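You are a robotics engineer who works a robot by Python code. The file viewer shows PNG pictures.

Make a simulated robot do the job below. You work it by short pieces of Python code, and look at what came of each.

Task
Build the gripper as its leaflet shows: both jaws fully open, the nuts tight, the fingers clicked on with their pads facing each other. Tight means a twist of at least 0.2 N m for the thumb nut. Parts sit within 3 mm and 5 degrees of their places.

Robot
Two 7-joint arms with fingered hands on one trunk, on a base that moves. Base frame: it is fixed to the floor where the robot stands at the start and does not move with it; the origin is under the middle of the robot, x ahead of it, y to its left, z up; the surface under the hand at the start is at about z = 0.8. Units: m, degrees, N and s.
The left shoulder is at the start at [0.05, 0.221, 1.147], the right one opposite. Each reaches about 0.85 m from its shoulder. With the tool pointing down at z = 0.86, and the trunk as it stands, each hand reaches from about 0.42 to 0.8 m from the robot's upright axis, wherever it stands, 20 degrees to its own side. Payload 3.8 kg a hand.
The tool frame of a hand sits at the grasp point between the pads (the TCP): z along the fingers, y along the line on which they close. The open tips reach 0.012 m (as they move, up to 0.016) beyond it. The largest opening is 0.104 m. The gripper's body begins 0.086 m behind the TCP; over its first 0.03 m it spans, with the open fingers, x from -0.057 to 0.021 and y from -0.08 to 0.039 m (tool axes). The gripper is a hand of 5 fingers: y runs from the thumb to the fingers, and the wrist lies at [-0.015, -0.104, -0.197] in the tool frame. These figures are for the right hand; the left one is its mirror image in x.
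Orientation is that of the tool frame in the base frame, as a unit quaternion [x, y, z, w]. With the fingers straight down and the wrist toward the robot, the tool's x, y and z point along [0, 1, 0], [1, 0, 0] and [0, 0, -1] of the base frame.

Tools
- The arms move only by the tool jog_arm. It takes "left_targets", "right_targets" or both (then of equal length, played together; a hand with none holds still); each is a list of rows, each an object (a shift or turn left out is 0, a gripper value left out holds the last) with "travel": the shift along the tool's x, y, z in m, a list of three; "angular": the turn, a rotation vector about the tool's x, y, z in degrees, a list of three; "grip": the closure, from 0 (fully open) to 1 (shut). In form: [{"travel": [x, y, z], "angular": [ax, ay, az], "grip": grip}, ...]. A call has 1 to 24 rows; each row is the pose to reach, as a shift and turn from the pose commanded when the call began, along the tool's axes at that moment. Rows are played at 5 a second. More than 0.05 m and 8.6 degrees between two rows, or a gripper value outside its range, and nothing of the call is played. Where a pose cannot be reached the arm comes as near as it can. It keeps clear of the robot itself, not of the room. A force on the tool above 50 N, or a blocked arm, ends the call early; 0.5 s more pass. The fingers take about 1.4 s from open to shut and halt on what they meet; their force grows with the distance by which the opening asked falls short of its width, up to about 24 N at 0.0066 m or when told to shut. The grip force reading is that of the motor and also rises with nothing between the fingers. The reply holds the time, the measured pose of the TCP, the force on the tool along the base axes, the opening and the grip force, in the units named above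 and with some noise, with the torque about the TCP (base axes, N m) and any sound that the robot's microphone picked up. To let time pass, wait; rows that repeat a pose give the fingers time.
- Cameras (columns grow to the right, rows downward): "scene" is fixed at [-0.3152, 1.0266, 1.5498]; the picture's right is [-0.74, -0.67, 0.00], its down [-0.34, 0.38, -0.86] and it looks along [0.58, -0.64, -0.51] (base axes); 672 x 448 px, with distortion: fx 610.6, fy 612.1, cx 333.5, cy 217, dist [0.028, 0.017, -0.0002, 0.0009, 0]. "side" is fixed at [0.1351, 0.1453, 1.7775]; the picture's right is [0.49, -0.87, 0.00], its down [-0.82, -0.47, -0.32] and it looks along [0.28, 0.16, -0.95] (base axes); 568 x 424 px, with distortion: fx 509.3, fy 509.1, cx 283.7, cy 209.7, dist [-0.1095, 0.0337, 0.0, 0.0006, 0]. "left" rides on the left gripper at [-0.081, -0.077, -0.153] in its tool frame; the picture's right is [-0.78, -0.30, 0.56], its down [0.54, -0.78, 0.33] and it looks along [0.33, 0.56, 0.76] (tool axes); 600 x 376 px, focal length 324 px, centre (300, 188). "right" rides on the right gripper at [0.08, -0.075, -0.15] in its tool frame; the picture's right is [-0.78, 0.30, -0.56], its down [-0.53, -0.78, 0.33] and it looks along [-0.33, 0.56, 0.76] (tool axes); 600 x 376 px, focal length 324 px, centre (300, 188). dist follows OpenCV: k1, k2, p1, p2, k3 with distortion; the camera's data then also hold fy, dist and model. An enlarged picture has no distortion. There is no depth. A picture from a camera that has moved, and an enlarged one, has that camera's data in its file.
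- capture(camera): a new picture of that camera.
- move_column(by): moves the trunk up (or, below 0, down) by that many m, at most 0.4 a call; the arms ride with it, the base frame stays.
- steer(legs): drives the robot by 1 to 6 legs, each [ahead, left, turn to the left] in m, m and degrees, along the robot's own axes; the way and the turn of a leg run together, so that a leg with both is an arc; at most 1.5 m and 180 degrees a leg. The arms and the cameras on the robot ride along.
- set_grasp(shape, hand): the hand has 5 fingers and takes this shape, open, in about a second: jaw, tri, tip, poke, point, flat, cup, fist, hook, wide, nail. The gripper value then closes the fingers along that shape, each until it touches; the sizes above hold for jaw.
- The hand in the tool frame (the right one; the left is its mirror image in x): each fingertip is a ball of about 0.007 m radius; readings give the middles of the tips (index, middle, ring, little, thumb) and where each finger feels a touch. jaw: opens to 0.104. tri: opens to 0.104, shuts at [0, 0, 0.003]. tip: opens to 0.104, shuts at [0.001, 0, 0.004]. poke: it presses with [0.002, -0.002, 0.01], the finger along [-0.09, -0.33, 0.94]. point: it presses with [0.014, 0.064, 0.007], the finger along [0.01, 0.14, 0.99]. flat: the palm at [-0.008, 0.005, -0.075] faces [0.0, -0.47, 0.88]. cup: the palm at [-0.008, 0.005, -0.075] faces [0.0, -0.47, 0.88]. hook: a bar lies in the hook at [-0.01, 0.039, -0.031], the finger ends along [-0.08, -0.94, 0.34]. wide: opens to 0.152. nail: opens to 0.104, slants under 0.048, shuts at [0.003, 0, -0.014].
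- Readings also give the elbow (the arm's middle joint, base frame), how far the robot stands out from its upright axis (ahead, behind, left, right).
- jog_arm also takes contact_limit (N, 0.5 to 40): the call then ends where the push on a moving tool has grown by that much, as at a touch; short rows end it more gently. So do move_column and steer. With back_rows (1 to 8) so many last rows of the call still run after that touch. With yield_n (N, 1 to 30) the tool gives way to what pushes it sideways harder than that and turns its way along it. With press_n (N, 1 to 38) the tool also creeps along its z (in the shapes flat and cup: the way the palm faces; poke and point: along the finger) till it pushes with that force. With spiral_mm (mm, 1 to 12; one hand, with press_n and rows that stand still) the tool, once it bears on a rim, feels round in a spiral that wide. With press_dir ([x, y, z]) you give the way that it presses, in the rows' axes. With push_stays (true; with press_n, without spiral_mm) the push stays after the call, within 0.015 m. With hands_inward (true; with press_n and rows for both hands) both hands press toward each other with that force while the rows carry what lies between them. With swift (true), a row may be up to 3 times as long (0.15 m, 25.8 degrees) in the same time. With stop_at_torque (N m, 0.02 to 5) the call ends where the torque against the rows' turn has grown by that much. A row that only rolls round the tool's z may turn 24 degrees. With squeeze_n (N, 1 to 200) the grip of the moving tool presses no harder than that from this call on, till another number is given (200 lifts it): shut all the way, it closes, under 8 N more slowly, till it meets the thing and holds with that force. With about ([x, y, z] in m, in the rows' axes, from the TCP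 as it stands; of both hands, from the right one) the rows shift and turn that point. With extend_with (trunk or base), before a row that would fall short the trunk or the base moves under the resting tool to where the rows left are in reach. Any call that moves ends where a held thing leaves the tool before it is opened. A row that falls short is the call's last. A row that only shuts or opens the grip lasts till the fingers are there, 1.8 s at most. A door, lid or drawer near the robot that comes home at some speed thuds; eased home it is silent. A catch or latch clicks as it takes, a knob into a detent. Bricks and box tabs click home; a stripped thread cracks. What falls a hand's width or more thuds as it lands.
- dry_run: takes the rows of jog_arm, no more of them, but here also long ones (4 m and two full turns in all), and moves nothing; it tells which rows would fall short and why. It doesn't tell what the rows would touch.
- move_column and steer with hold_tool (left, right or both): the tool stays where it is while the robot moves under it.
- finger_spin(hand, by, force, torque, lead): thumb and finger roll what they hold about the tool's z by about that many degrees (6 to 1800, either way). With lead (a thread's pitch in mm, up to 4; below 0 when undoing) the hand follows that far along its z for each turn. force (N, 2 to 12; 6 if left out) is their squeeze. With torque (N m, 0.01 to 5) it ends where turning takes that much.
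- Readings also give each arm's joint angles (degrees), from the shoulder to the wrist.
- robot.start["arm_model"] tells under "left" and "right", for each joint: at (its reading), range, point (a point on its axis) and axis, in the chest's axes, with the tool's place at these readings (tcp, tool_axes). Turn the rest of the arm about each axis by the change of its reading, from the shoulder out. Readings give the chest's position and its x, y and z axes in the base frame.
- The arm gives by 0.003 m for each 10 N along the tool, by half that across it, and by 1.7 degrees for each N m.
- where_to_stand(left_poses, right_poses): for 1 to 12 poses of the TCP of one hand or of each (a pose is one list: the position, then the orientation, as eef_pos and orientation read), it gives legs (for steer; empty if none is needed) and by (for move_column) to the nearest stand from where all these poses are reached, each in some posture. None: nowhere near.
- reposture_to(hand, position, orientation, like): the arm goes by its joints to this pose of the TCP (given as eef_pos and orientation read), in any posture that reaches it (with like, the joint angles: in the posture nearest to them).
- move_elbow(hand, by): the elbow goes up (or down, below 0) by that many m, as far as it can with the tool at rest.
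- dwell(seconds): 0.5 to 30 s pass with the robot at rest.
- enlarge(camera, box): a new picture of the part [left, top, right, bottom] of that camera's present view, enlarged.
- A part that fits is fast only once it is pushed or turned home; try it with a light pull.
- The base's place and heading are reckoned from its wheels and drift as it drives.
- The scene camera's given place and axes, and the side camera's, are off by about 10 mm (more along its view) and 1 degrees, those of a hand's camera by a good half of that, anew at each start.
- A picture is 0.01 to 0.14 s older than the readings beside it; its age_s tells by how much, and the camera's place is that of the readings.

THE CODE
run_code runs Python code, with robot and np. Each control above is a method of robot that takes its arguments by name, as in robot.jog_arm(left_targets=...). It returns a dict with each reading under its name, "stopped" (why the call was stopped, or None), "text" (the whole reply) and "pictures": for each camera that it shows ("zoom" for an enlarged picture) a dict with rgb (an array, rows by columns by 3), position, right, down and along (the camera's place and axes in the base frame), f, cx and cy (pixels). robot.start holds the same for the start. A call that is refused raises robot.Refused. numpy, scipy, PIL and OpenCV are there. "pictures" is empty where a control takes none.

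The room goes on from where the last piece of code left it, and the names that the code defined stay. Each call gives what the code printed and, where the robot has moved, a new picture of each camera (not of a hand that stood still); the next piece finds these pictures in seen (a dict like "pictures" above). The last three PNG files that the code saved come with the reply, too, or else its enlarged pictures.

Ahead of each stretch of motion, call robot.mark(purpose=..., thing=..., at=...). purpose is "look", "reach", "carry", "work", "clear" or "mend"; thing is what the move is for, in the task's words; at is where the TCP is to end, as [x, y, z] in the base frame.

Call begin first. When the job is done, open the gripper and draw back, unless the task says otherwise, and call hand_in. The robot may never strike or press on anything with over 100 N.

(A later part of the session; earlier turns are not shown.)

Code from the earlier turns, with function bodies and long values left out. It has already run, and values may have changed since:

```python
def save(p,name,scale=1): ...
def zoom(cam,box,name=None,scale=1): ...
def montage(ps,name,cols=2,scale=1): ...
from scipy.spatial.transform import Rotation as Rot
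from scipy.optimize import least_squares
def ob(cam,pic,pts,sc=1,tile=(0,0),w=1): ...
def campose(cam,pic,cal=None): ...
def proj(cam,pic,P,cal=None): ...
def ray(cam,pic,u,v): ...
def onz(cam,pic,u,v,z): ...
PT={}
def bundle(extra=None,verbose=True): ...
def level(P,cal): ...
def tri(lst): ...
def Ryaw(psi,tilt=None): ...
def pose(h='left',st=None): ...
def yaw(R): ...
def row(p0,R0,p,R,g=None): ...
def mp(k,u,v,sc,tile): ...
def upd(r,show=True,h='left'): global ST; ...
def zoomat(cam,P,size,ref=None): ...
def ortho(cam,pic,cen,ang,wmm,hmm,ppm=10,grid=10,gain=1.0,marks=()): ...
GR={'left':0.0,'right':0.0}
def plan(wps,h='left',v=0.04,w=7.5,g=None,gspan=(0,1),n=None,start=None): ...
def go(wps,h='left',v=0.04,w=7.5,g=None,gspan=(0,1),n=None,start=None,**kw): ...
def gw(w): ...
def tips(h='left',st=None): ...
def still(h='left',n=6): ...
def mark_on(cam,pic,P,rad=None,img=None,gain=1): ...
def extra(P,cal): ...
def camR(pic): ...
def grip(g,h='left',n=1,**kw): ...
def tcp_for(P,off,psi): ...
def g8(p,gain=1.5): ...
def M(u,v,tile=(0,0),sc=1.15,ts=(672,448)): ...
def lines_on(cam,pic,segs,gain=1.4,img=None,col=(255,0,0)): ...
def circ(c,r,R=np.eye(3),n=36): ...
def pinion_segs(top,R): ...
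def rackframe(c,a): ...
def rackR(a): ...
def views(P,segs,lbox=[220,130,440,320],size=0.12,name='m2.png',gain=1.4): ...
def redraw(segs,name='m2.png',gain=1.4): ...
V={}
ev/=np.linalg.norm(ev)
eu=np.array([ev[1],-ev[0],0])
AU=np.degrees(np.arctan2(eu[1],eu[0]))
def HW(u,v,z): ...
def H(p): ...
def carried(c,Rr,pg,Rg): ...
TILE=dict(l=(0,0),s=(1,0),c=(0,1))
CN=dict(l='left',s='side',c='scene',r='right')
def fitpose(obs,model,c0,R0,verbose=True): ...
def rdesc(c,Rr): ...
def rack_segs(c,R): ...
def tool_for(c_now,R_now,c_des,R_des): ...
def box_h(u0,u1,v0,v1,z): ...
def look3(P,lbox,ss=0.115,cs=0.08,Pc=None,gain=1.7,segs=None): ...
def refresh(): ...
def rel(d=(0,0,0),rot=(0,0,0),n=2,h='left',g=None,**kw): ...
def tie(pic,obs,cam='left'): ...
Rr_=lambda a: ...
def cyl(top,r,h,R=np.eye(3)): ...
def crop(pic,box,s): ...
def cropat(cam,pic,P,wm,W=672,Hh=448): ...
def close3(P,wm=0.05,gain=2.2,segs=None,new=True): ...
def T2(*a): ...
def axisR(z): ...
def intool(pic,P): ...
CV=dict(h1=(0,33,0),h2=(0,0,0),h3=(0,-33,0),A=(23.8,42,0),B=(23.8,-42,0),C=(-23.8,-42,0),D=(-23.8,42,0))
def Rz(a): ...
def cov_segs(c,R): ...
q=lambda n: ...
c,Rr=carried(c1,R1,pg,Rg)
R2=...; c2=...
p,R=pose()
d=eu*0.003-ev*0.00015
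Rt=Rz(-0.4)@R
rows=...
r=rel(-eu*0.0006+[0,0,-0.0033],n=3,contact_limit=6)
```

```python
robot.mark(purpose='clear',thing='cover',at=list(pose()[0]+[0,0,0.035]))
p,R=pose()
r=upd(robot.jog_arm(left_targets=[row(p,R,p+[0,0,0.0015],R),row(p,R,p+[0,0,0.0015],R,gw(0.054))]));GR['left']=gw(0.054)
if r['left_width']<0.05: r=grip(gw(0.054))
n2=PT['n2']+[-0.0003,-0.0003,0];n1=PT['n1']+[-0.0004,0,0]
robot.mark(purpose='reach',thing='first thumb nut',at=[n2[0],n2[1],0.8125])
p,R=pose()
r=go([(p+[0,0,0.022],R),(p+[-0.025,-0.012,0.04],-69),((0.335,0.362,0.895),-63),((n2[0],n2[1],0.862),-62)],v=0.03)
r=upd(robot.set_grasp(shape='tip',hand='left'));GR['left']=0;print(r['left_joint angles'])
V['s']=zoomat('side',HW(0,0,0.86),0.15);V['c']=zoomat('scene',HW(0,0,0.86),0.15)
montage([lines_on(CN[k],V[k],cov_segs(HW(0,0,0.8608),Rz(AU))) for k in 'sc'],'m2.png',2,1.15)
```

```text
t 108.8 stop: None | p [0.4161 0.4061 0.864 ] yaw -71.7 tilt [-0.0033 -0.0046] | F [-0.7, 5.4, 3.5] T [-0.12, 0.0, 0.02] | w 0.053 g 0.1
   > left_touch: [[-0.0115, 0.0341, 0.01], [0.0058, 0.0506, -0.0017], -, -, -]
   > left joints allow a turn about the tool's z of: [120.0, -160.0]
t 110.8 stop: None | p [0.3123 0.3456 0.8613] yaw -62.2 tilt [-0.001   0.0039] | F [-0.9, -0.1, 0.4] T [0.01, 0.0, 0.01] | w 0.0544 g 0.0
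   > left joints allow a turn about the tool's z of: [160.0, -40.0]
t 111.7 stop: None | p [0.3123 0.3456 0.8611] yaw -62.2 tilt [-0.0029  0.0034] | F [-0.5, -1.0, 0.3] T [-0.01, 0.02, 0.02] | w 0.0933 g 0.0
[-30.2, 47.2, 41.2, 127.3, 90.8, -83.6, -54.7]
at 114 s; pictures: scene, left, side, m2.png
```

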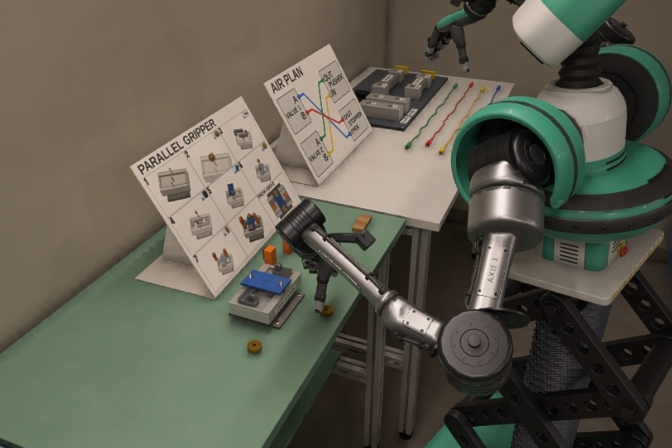

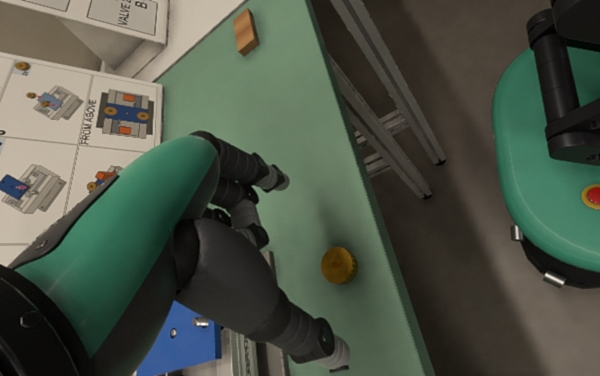

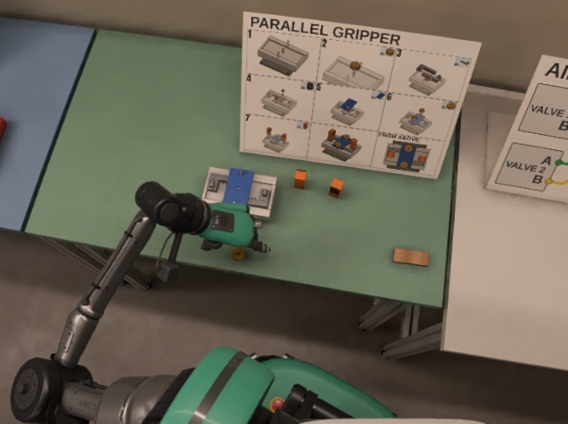

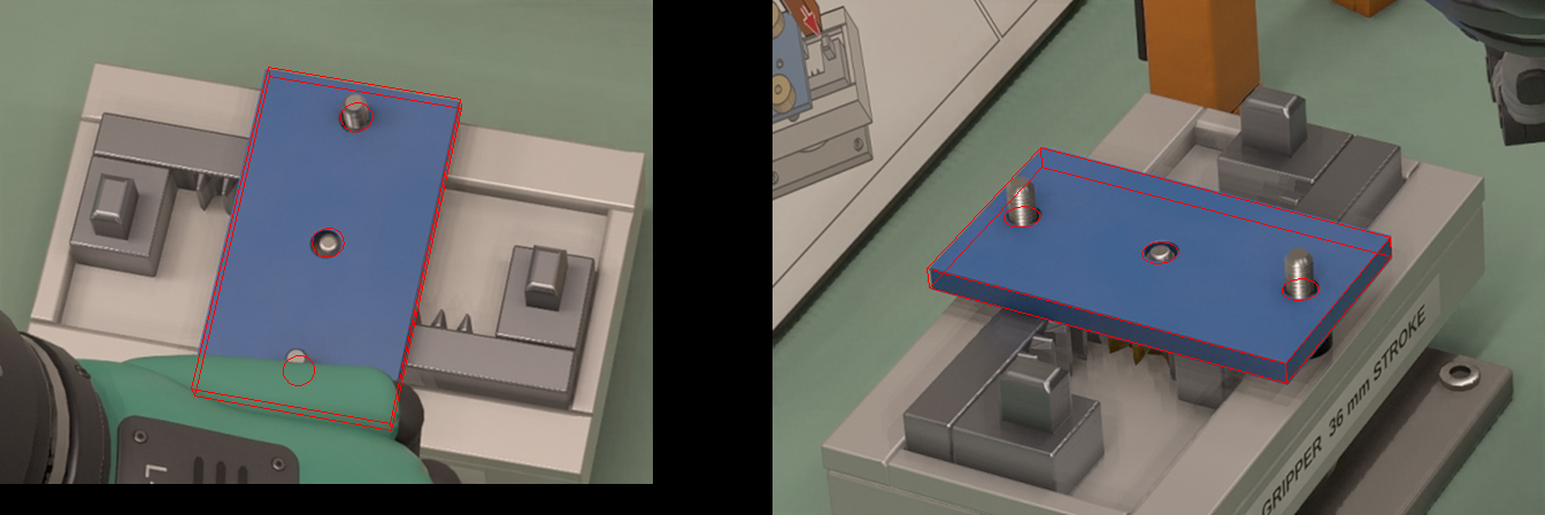

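```python
pic=zoom('left',[300,235,375,295]);save(mark_on('left',pic,n2,img=lines_on('left',pic,[circ(n2,0.0128),circ(n2,0.0033)],1.8)),'m3.png')
p,R=pose();print(intool(pic,n2),R.T@(n2-p))
tg=tcp_for([n2[0],n2[1],0.8128],[-0.0003,-0.002,0],-62)
r=go([(tg+[0,0,0.02],-62),(tg,-62)],v=0.012,g=gw(0.040),gspan=(0,0.6));print(r['left_fingertips'])
def nut_segs(top,R=np.eye(3)): return cyl(top,0.0128,0.010,R)+[circ(top,0.0033,R)]
views(n2,nut_segs(n2),lbox=[235,185,375,320],size=0.08,gain=1.6)
```

```text
[ 0.0024 -0.0044  0.0487] [ 0.     -0.0039  0.0467]
t 118.1 stop: None | p [0.3083 0.3477 0.8119] yaw -61.8 tilt [-0.0005  0.0019] | F [-0.3, 0.8, 0.5] T [-0.01, 0.02, 0.01] | w 0.0393 g 0.0
   > left joints allow a turn about the tool's z of: [160.0, -60.0]
[[-0.0012, 0.0259, 0.0041], [0.0094, -0.0026, -0.0486], [0.0245, -0.0069, -0.0564], [0.0362, -0.0078, -0.0616], [0.0001, -0.0269, 0.0032]]
at 118 s; pictures: scene, left, side, m3.png, m2.png
```

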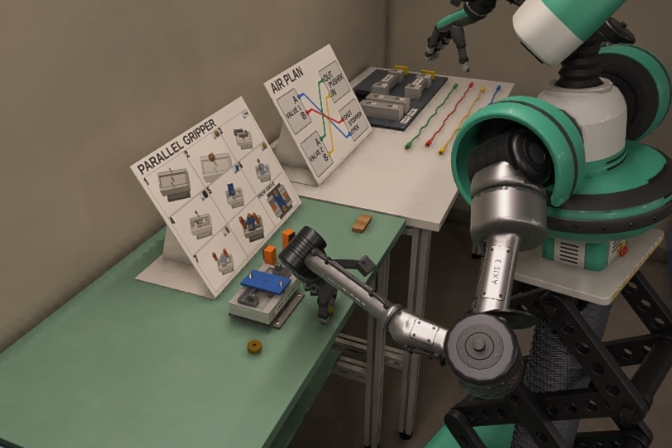

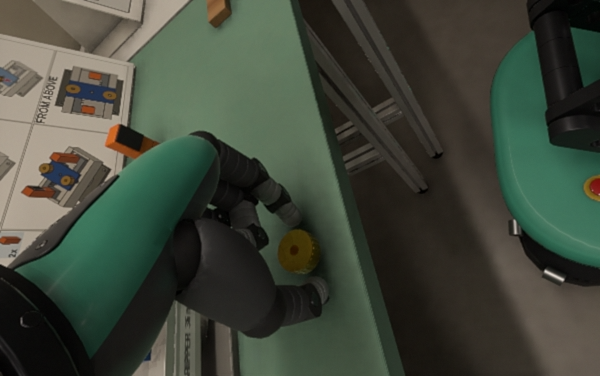

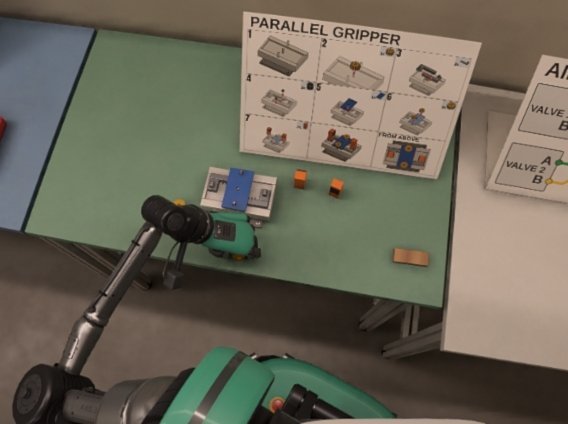

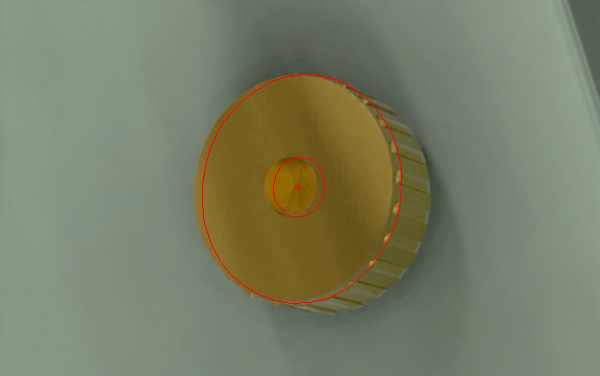

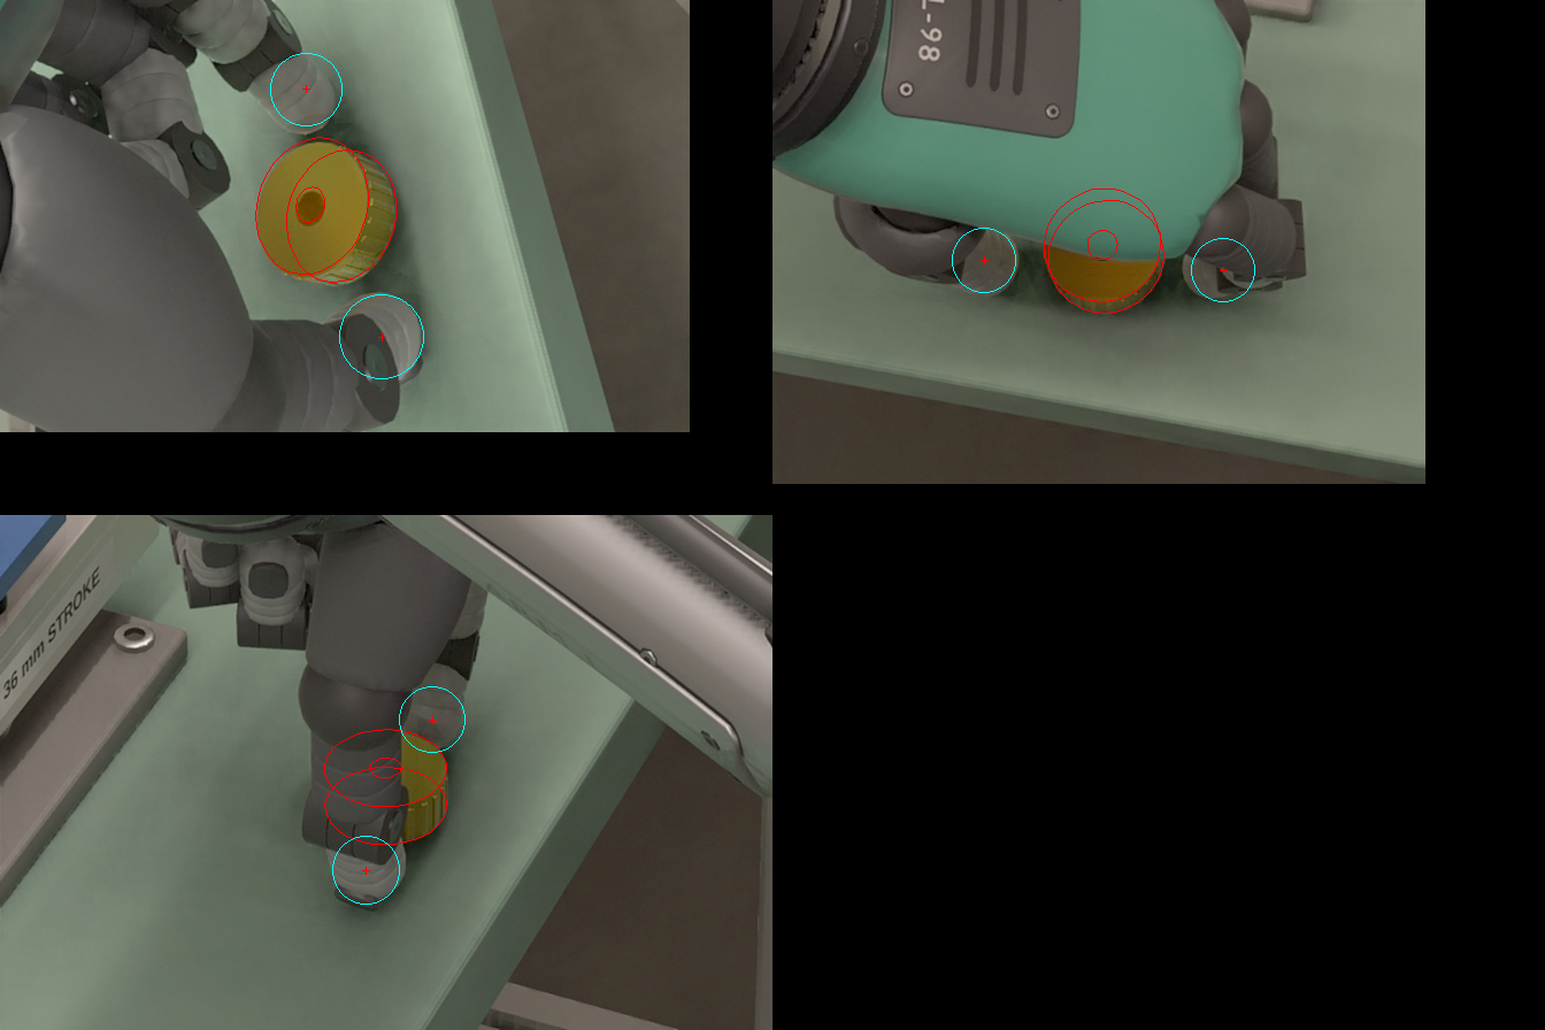

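```python
p,R=pose();q=intool(V['l'],onz('left',V['l'],*M(310,206),n2[2]));print(q,R.T@(n2-p))
dx=(q[0]+(R.T@(n2-p))[0])/2-0.0002
d=R@np.array([dx,0.0003,-0.0004])
r=upd(robot.jog_arm(left_targets=[row(p,R,p+d,R),row(p,R,p+d,R,gw(0.034)),row(p,R,p+d,R,1.0)],squeeze_n=8));GR['left']=1;print(r['left_fingertips'])
views(n2,nut_segs(n2),lbox=[235,185,375,320],size=0.08,gain=1.6)
```

```text
[ 0.0037 -0.0022 -0.0021] [ 0.0025 -0.0004 -0.0025]
t 119.8 stop: None | p [0.311  0.3481 0.8119] yaw -61.8 tilt [-0.0005  0.0019] | F [-0.8, -0.4, 0.2] T [0.02, 0.03, -0.01] | w 0.0235 g 8.2
   > left_touch: [[-0.0012, 0.0131, 0.0044], -, -, -, [0.0008, -0.0121, 0.0027]]
   > left joints allow a turn about the tool's z of: [160.0, -60.0]
[[0.0003, 0.0181, 0.0046], [0.0093, -0.0044, -0.0494], [0.0252, -0.0071, -0.0572], [0.0356, -0.0083, -0.0622], [-0.0004, -0.018, 0.0031]]
at 120 s; pictures: scene, left, side, m2.png
```

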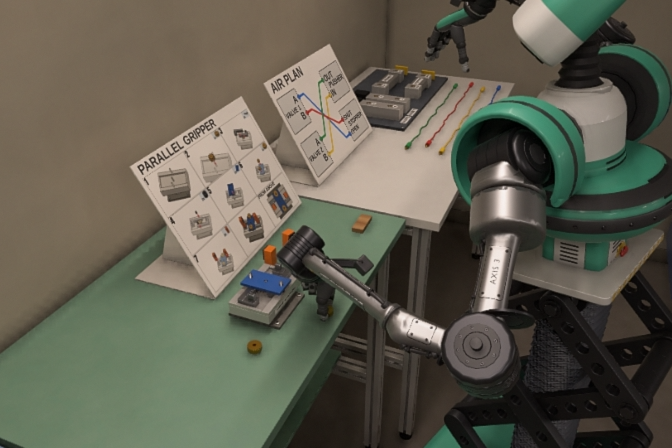

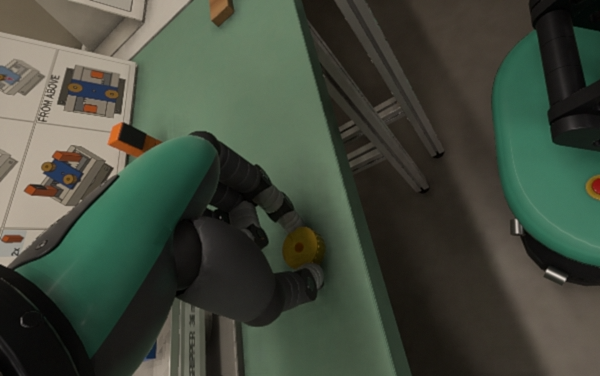

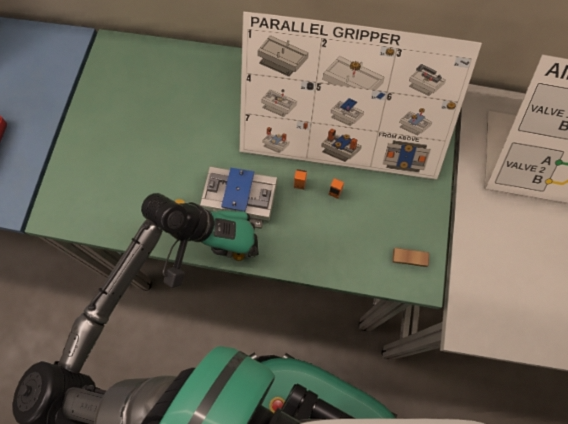

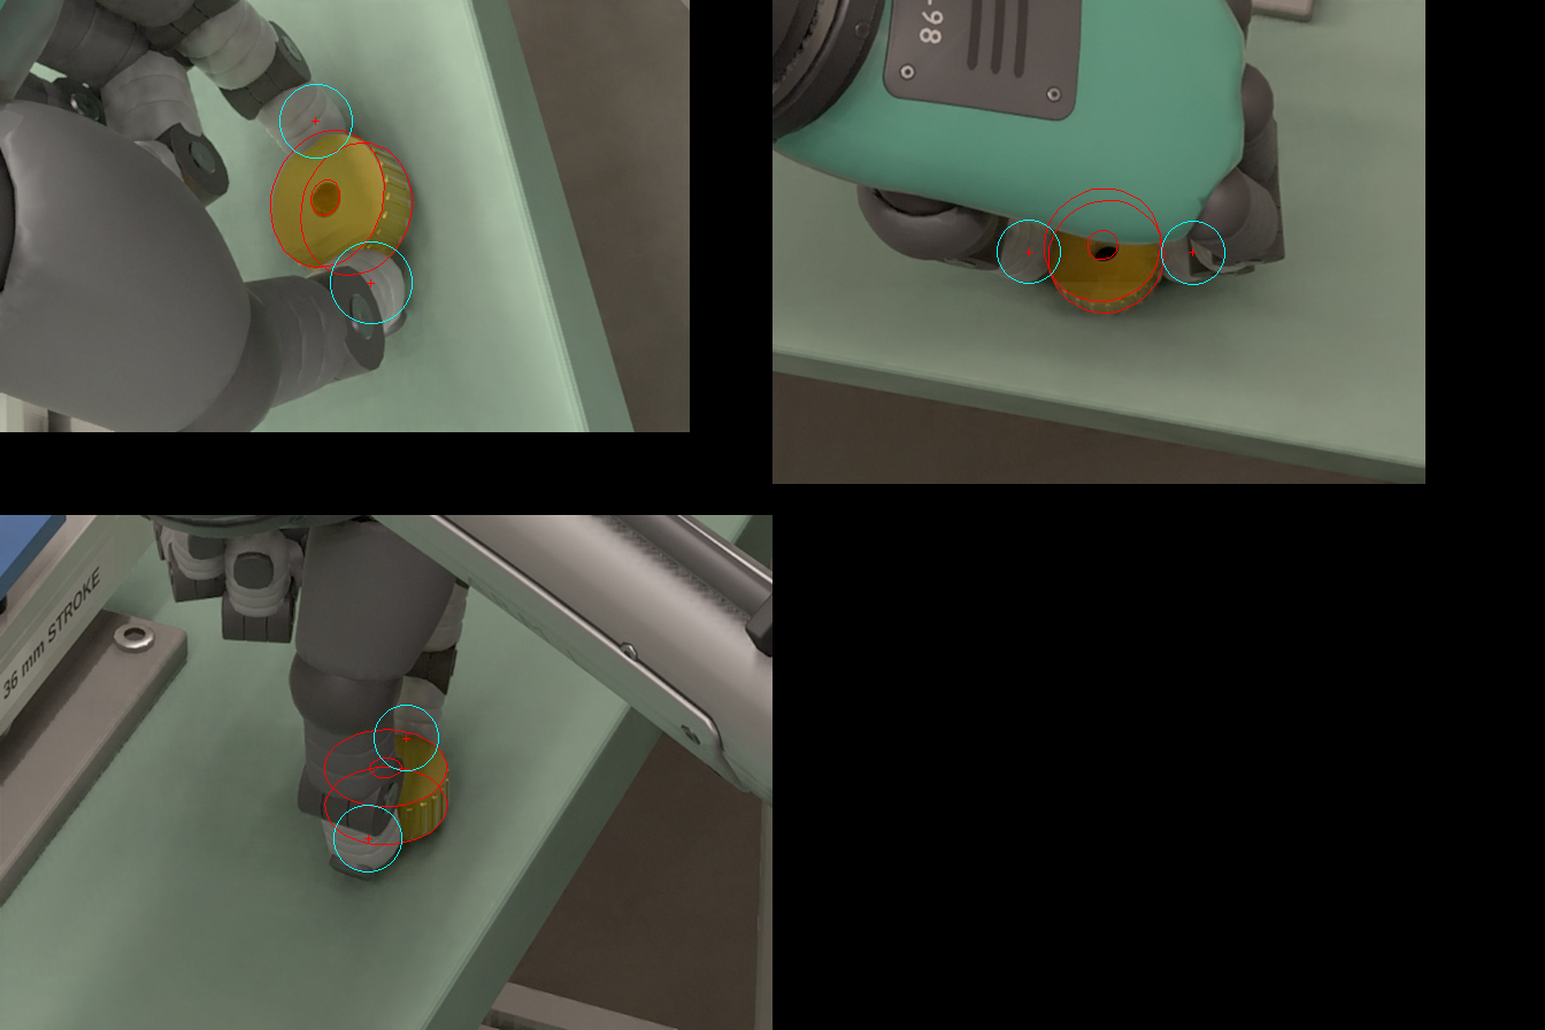

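```python
p,R=pose()
tg=tcp_for([*PT['sN'][:2],0.885],[0.0,-0.001,0],-66)
robot.mark(purpose='carry',thing='first thumb nut',at=[tg[0],tg[1],0.879])
r=go([(p+[0,0,0.035],-62),(p+[0.018,0.011,0.073],-63.5),(tg+[-0.015,-0.01,0.009],-65.6),(tg,-66)],v=0.025);print(r['left_fingertips'])
close3(PT['sN']+[0,0,0.008],0.07,gain=1.6,segs=[circ(PT['sN'],0.002),circ(HW(0,-32.84,0.8608),0.003),circ(PT['sC'],0.002)])
```

```text
t 121.9 stop: None | p [0.3826 0.3985 0.8842] yaw -66.1 tilt [0.002  0.0004] | F [-0.1, -0.2, 0.1] T [-0.04, -0.02, 0.02] | w 0.0223 g 7.7
   > left_touch: [[0.0004, 0.0127, 0.004], -, -, -, [0.0006, -0.0125, 0.0032]]
   > left joints allow a turn about the tool's z of: [130.0, -150.0]
[[0.0003, 0.0181, 0.0046], [0.0094, -0.0009, -0.0586], [0.0252, -0.0049, -0.0649], [0.0368, -0.0061, -0.0699], [-0.0002, -0.0161, 0.0029]]
at 122 s; pictures: scene, left, side, m2.png
```

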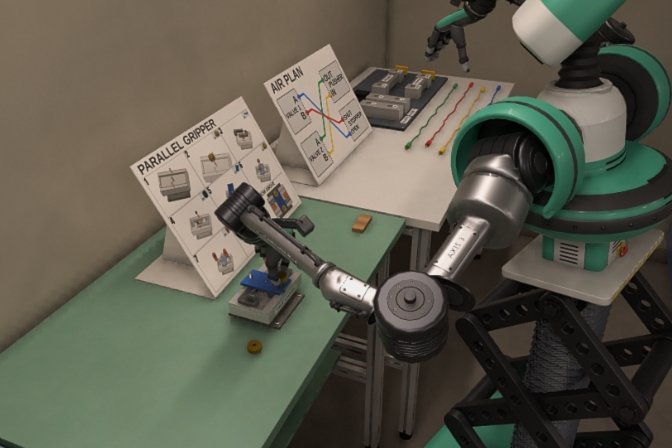

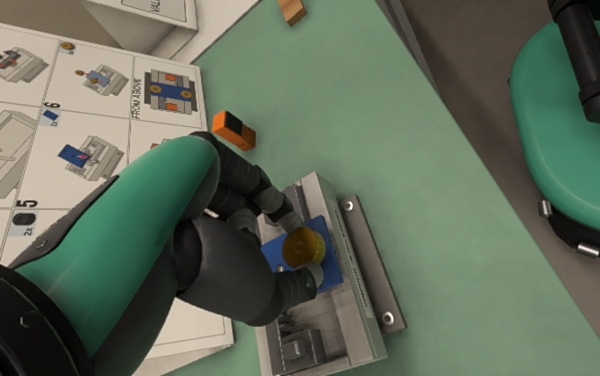

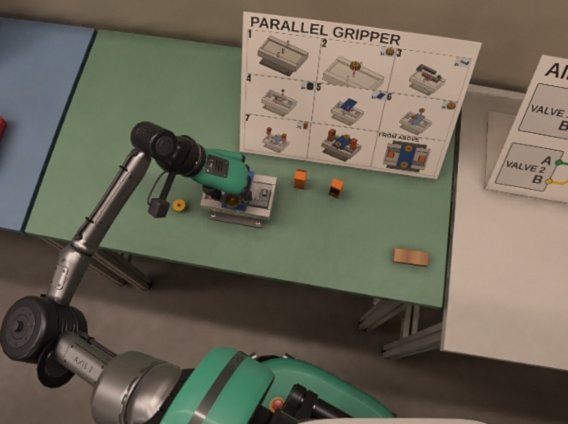

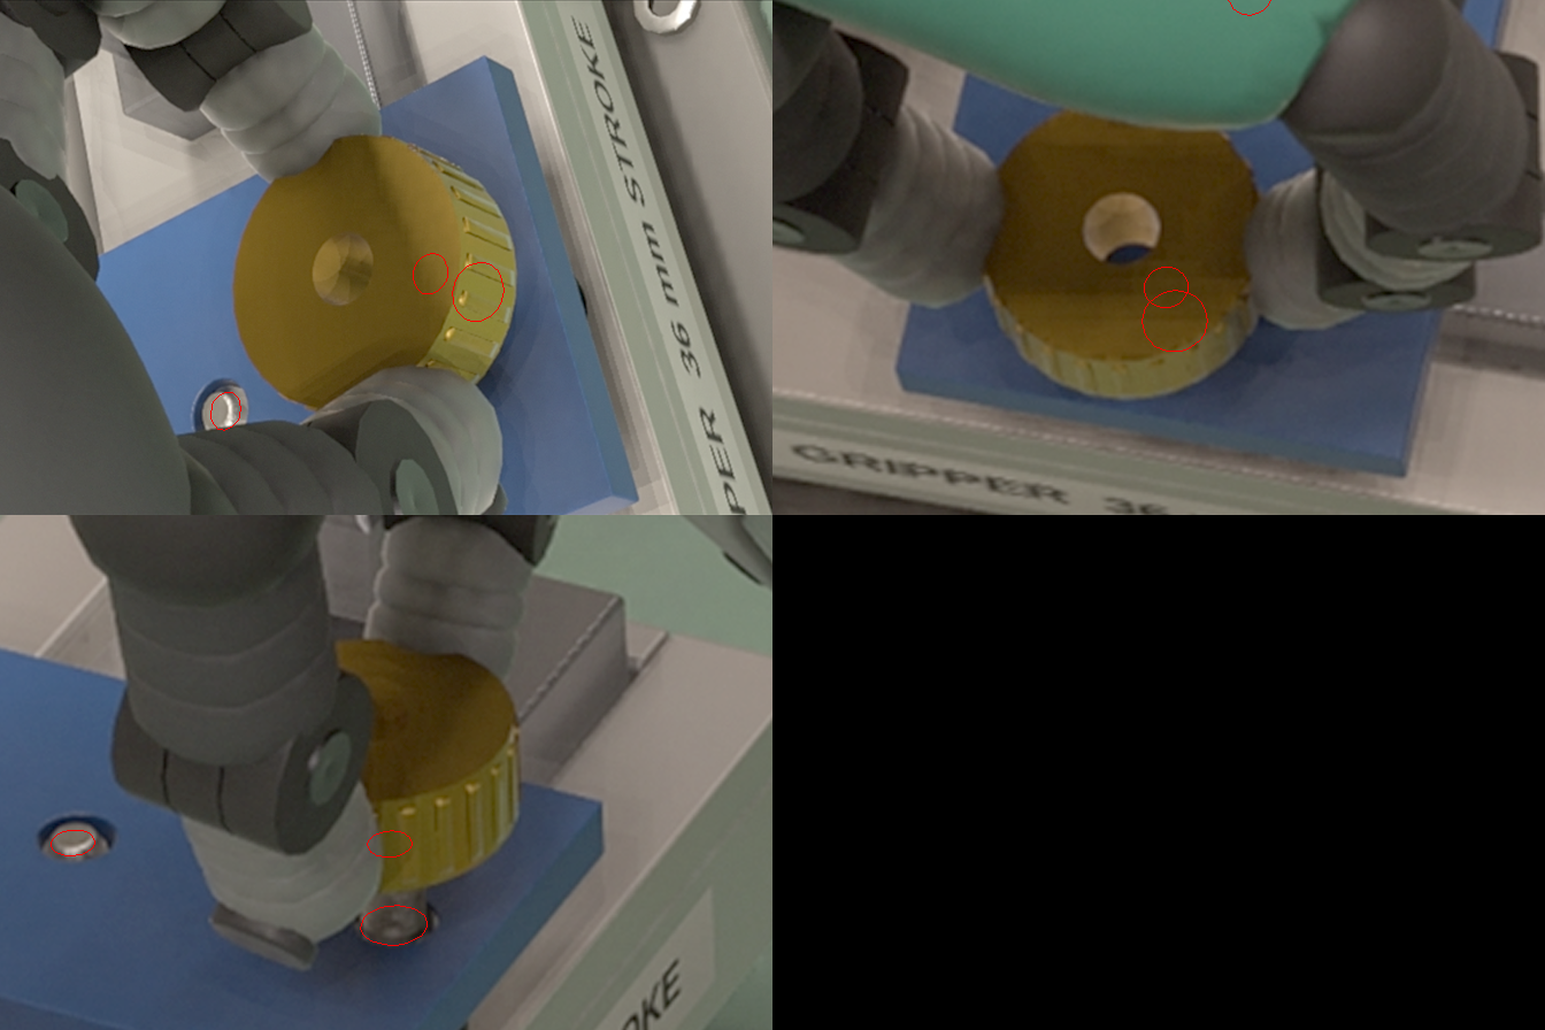

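```python
def fitring(obs,c0,rings):
    """obs: (cam key, ring name or 'c', u, v); rings: name->(radius, depth)"""
    def res(x):
        c=c0+x[:3];Rr=Rot.from_rotvec([x[3],x[4],0]).as_matrix();r=[]
        for k,n,u,v in obs:
            pic=V[k];uv=np.array(M(u,v,TILE[k]));s=np.linalg.norm(c-pic['position'])/pic['f']*1000
            if n=='c': r+=list((proj(CN[k],pic,c)-uv)*s*1.5)
            else:
                rad,dep=rings[n];C_=proj(CN[k],pic,circ(c-Rr[:,2]*dep,rad,Rr,360));i=np.argmin(np.linalg.norm(C_[:-1]-uv,axis=1))
                t=C_[i+1]-C_[i];t/=np.linalg.norm(t);dd=uv-C_[i];r.append((dd[0]*t[1]-dd[1]*t[0])*s)
        return np.array(r+list(x[3:]*1.0))
    s=least_squares(res,np.zeros(5),x_scale=[.001,.001,.001,.02,.02],loss='soft_l1',f_scale=0.4);print('res',np.round(s.fun[:-2],1))
    return c0+s.x[:3],Rot.from_rotvec([s.x[3],s.x[4],0]).as_matrix()
NR=dict(t=(0.0128,0),b=(0.0129,0.010))
V['l']=tie(V['l'],[(PT['sC'],*M(220,407)),(HW(23.8,-42,0.8608),*M(485,56))])
top,Rn=fitring([('l','c',343,269),('l','t',234,290),('l','t',262,372),('l','t',395,139),('l','t',462,230),('l','b',517,265),('s','c',1122,228),('s','t',1122,362),('s','b',1130,398),('c','t',516,720),('c','t',450,786),('c','t',440,652),('c','b',519,805),('c','b',440,879)],PT['sN']+[0,0,0.017],NR)
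print(H(top),H(top-Rn[:,2]*0.0128),'tilt u,v',np.degrees([Rn[:,2]@eu,Rn[:,2]@ev]))
close3(None,gain=1.6,segs=nut_segs(top,Rn)+[circ(top-Rn[:,2]*0.0128,0.0033,Rn)],new=False)
```

```text
tie [-2.2516  0.4756  2.1612] [-0.0524  0.0918  0.1673] res mm [-0.   0.2  0.  -0.2]
res [ 0.  -0.4 -0.   0.2  0.1 -0.3  0.  -0.2 -0.1 -0.1  0.1 -0.   0.  -0.  -0.1  0.5]
[ -2.7498 -33.2408 885.3887] [ -3.3686 -33.2547 872.6037] tilt u,v [2.7699 0.062 ]
at 122 s; pictures: m2.png
```

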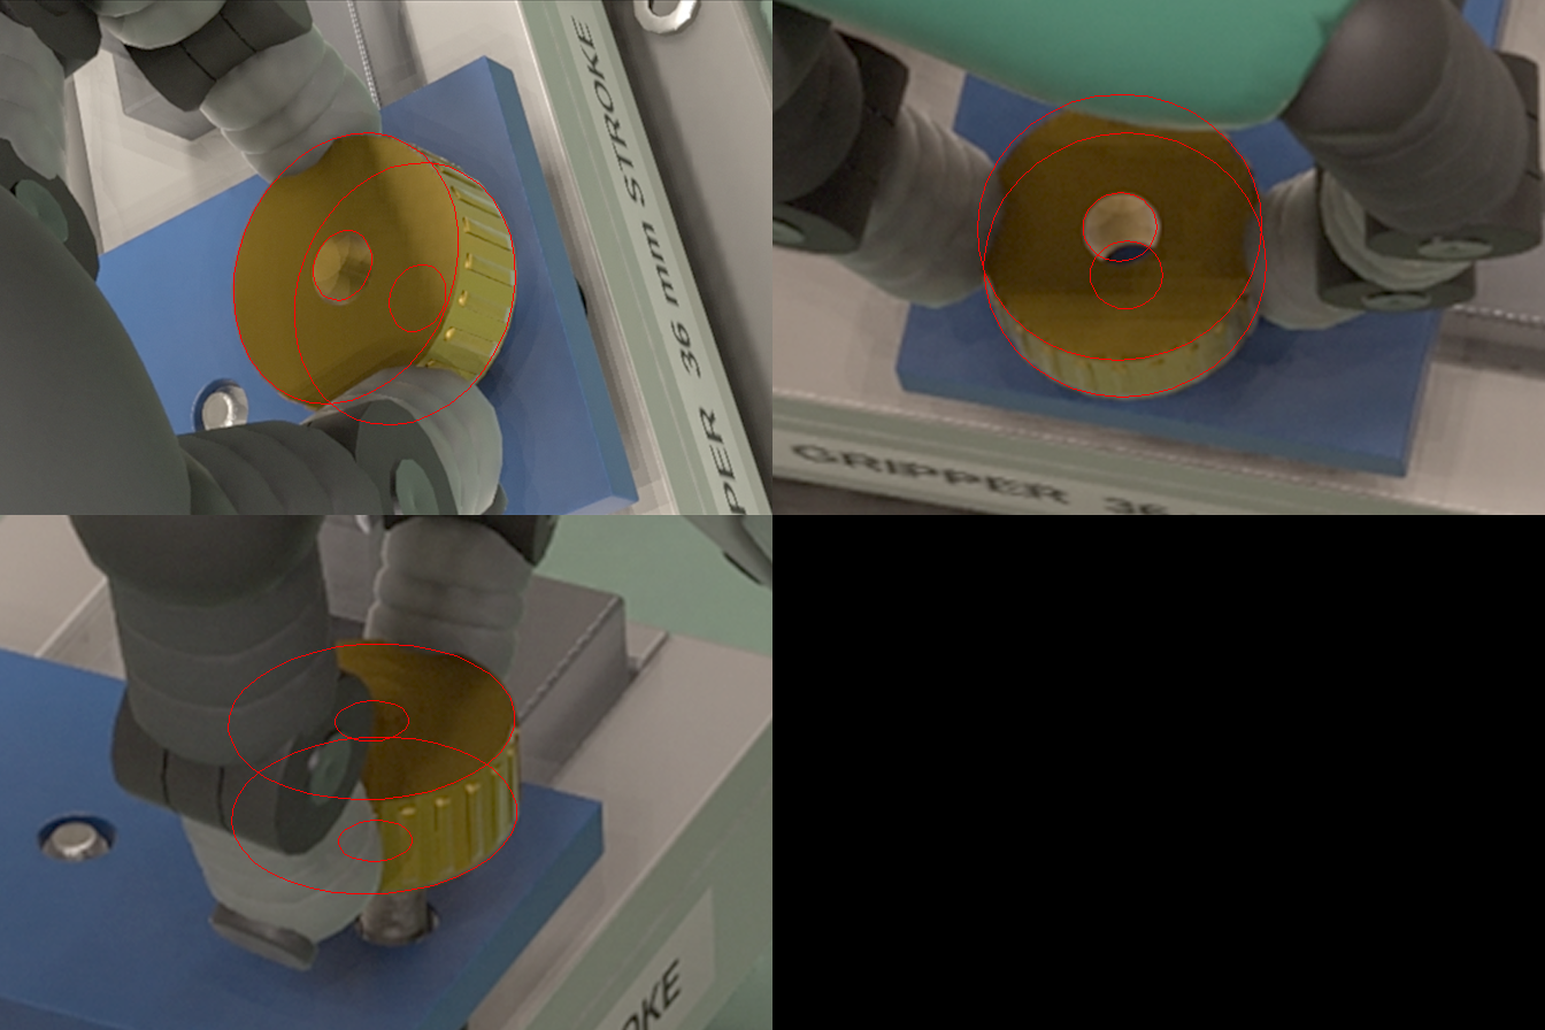

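```python
bot=top-Rn[:,2]*0.0128
Rdes=Rot.from_rotvec(ev*np.radians(0.6)).as_matrix()
pt,Rt=tool_for(bot,Rn,PT['sN']+[0,0,0.0012],Rdes);p,R=pose();print(pt-p)
r=go([(pt,Rt)],n=3)
close3(PT['sN']+[0,0,0.008],0.07,gain=1.6,segs=nut_segs(PT['sN']+[0,0,0.014])+[circ(PT['sN']+[0,0,0.0012],0.0033),circ(PT['sC'],0.002)])
```

```text
[ 0.0013 -0.0026 -0.0015]
t 122.9 stop: None | p [0.3846 0.3954 0.8825] yaw -65.9 tilt [ 0.0201 -0.0366] | F [0.2, -0.3, -0.8] T [0.03, 0.03, -0.02] | w 0.0223 g 8.2
   > left_touch: [[0.0005, 0.0133, 0.0044], -, -, -, [0.0008, -0.0118, 0.0029]]
   > left joints allow a turn about the tool's z of: [130.0, -150.0]
at 123 s; pictures: scene, left, side, m2.png
```

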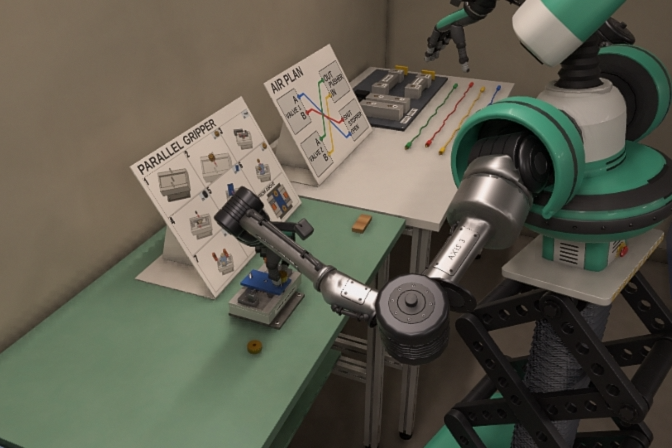

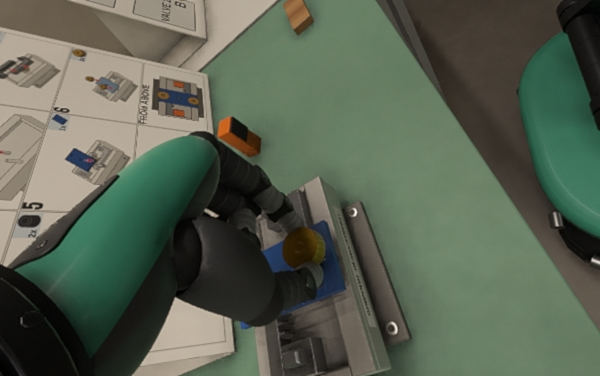

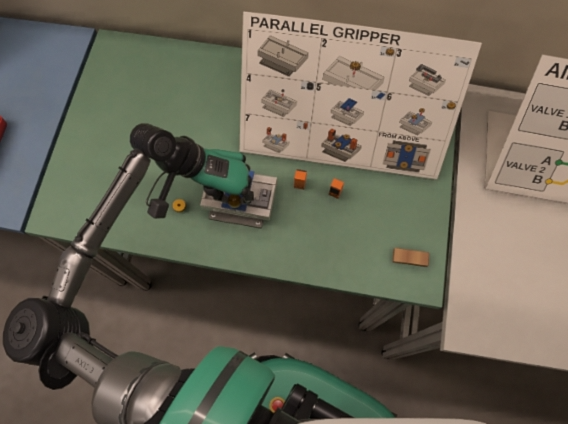

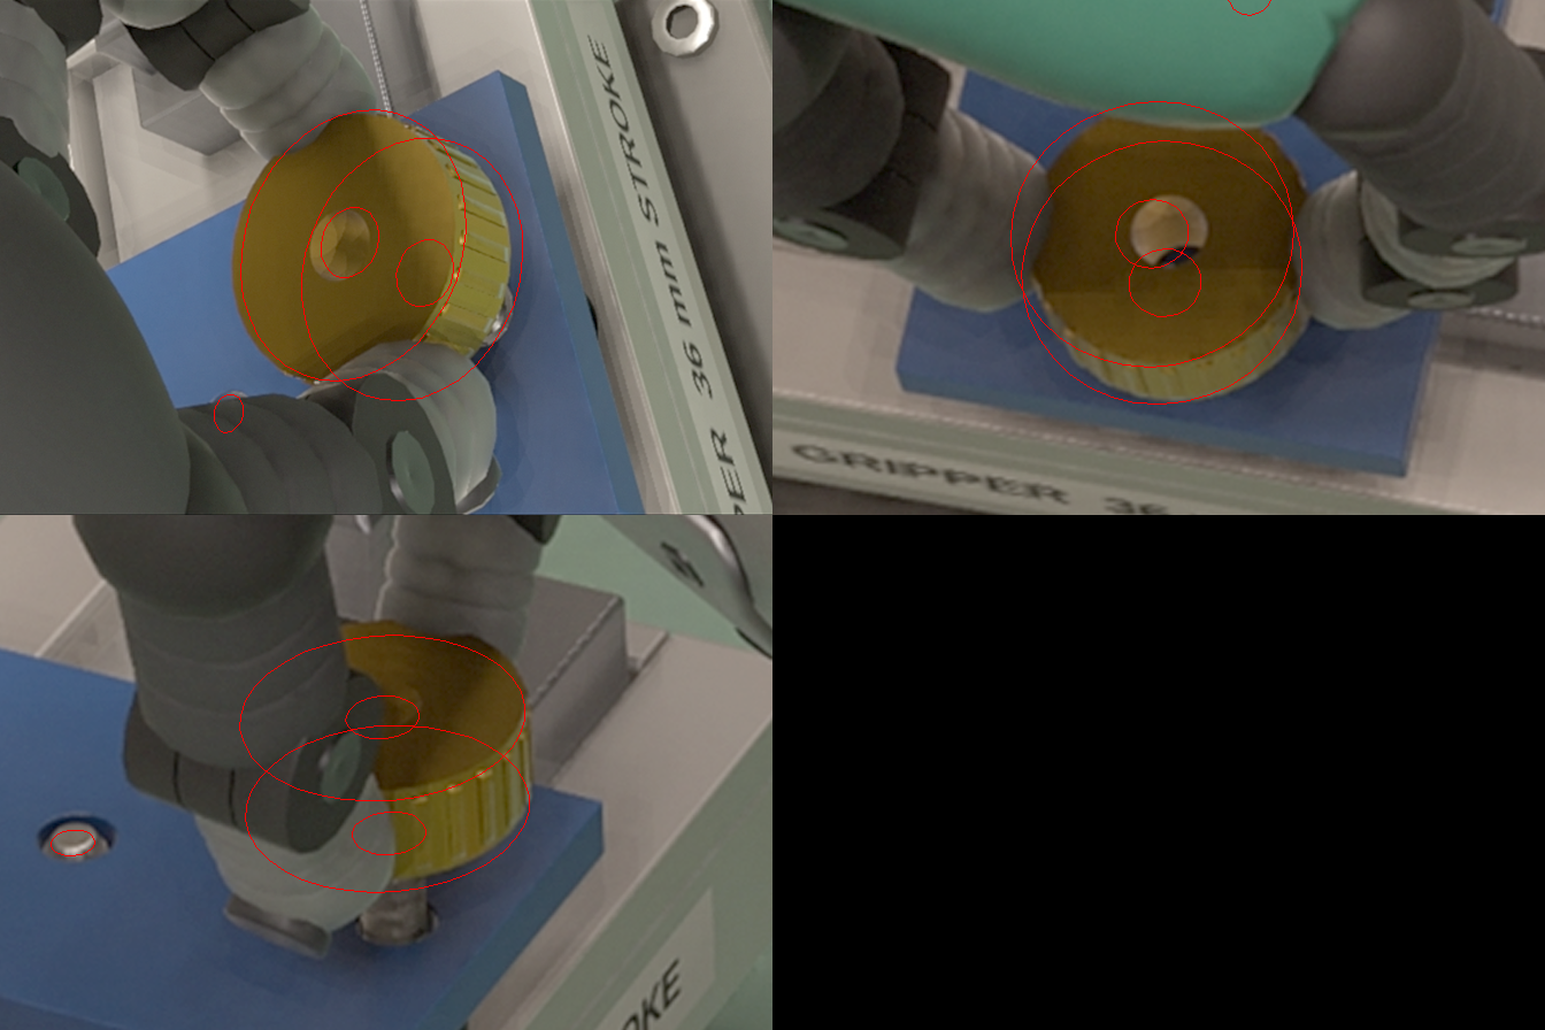

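```python
p,R=pose();d=-eu*0.0013
robot.mark(purpose='work',thing='first thumb nut',at=list(p+d+[0,0,-0.011]))
rows=[row(p,R,p+d+[0,0,-z],R) for z in (0.0005,0.0015,0.003,0.0045,0.006)]
r=upd(robot.jog_arm(left_targets=rows,contact_limit=3))
close3(PT['sN']+[0,0,0.008],0.07,gain=1.6,segs=nut_segs(PT['sN']+[0,0,0.0108])+[circ(PT['sC'],0.002)])
```

```text
t 124.4 stop: None | p [0.3847 0.3952 0.8787] yaw -65.9 tilt [ 0.0181 -0.037 ] | F [-0.8, 0.7, 0.4] T [0.03, -0.02, -0.02] | w 0.0222 g 7.8
   > left_touch: [[-0.0003, 0.0134, 0.0039], -, -, -, [0.0005, -0.0124, 0.0028]]
   > left joints allow a turn about the tool's z of: [130.0, -150.0]
at 124 s; pictures: scene, left, side, m2.png
```

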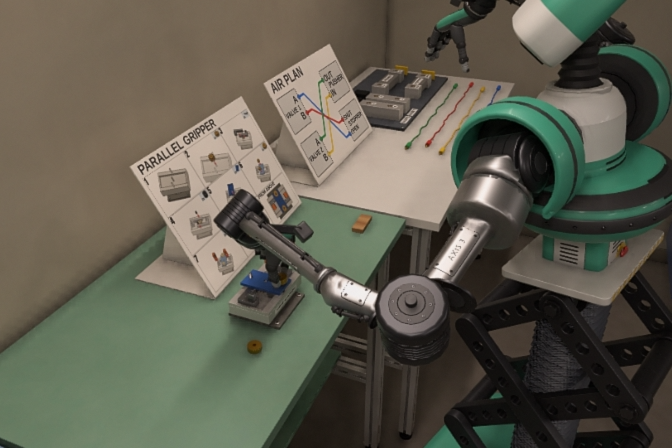

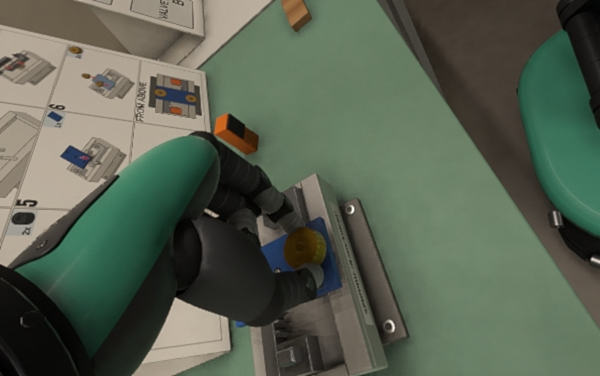

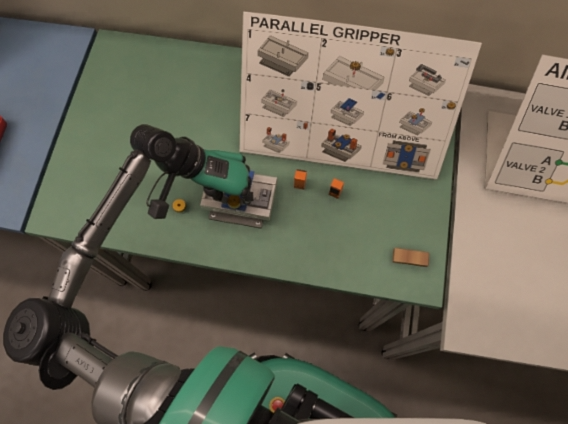

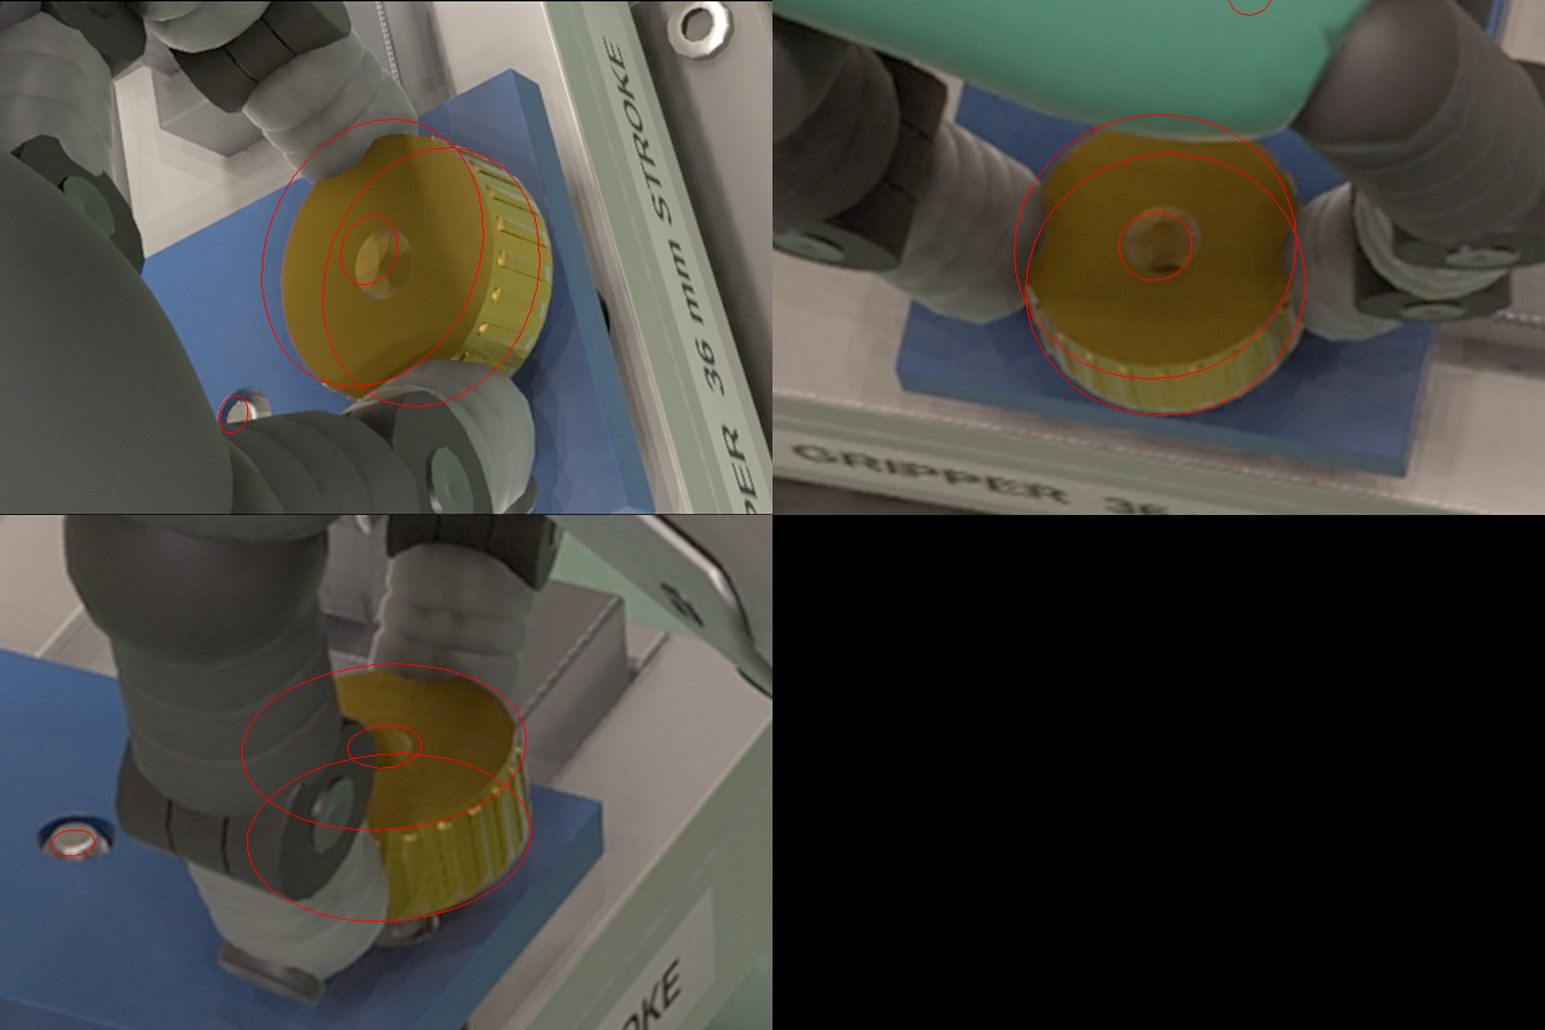

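```python
V['l']=tie(V['l'],[(PT['sC'],*M(243,417)),(HW(23.8,-42,0.8608),*M(512,69))])
top,Rn=fitring([('l','c',384,263),('l','t',281,290),('l','t',310,368),('l','t',420,137),('l','t',491,230),('l','b',552,255),('s','c',1163,240),('s','t',1160,368),('s','b',1165,413),('c','t',513,740),('c','t',445,817),('c','t',440,682),('c','b',531,825),('c','b',450,903)],PT['sN']+[0,0,0.011],NR)
print(H(top),H(top-Rn[:,2]*0.0128),'tilt u,v',np.degrees([Rn[:,2]@eu,Rn[:,2]@ev]))
close3(None,gain=1.6,segs=nut_segs(top,Rn),new=False)
```

```text
tie [-0.8037 -0.0095  2.5295] [-0.1413  0.0252  0.2278] res mm [ 0.   0.2 -0.1 -0.2]
res [-0.7  0.1 -0.1  0.3  0.  -0.7 -0.4 -0.   0.3  0.1  0.4  0.4  0.1 -0.  -0.   1.1]
[  0.2103 -31.6883 879.0429] [  0.1858 -32.947  866.3049] tilt u,v [0.1097 5.6339]
at 124 s; pictures: m2.png
```

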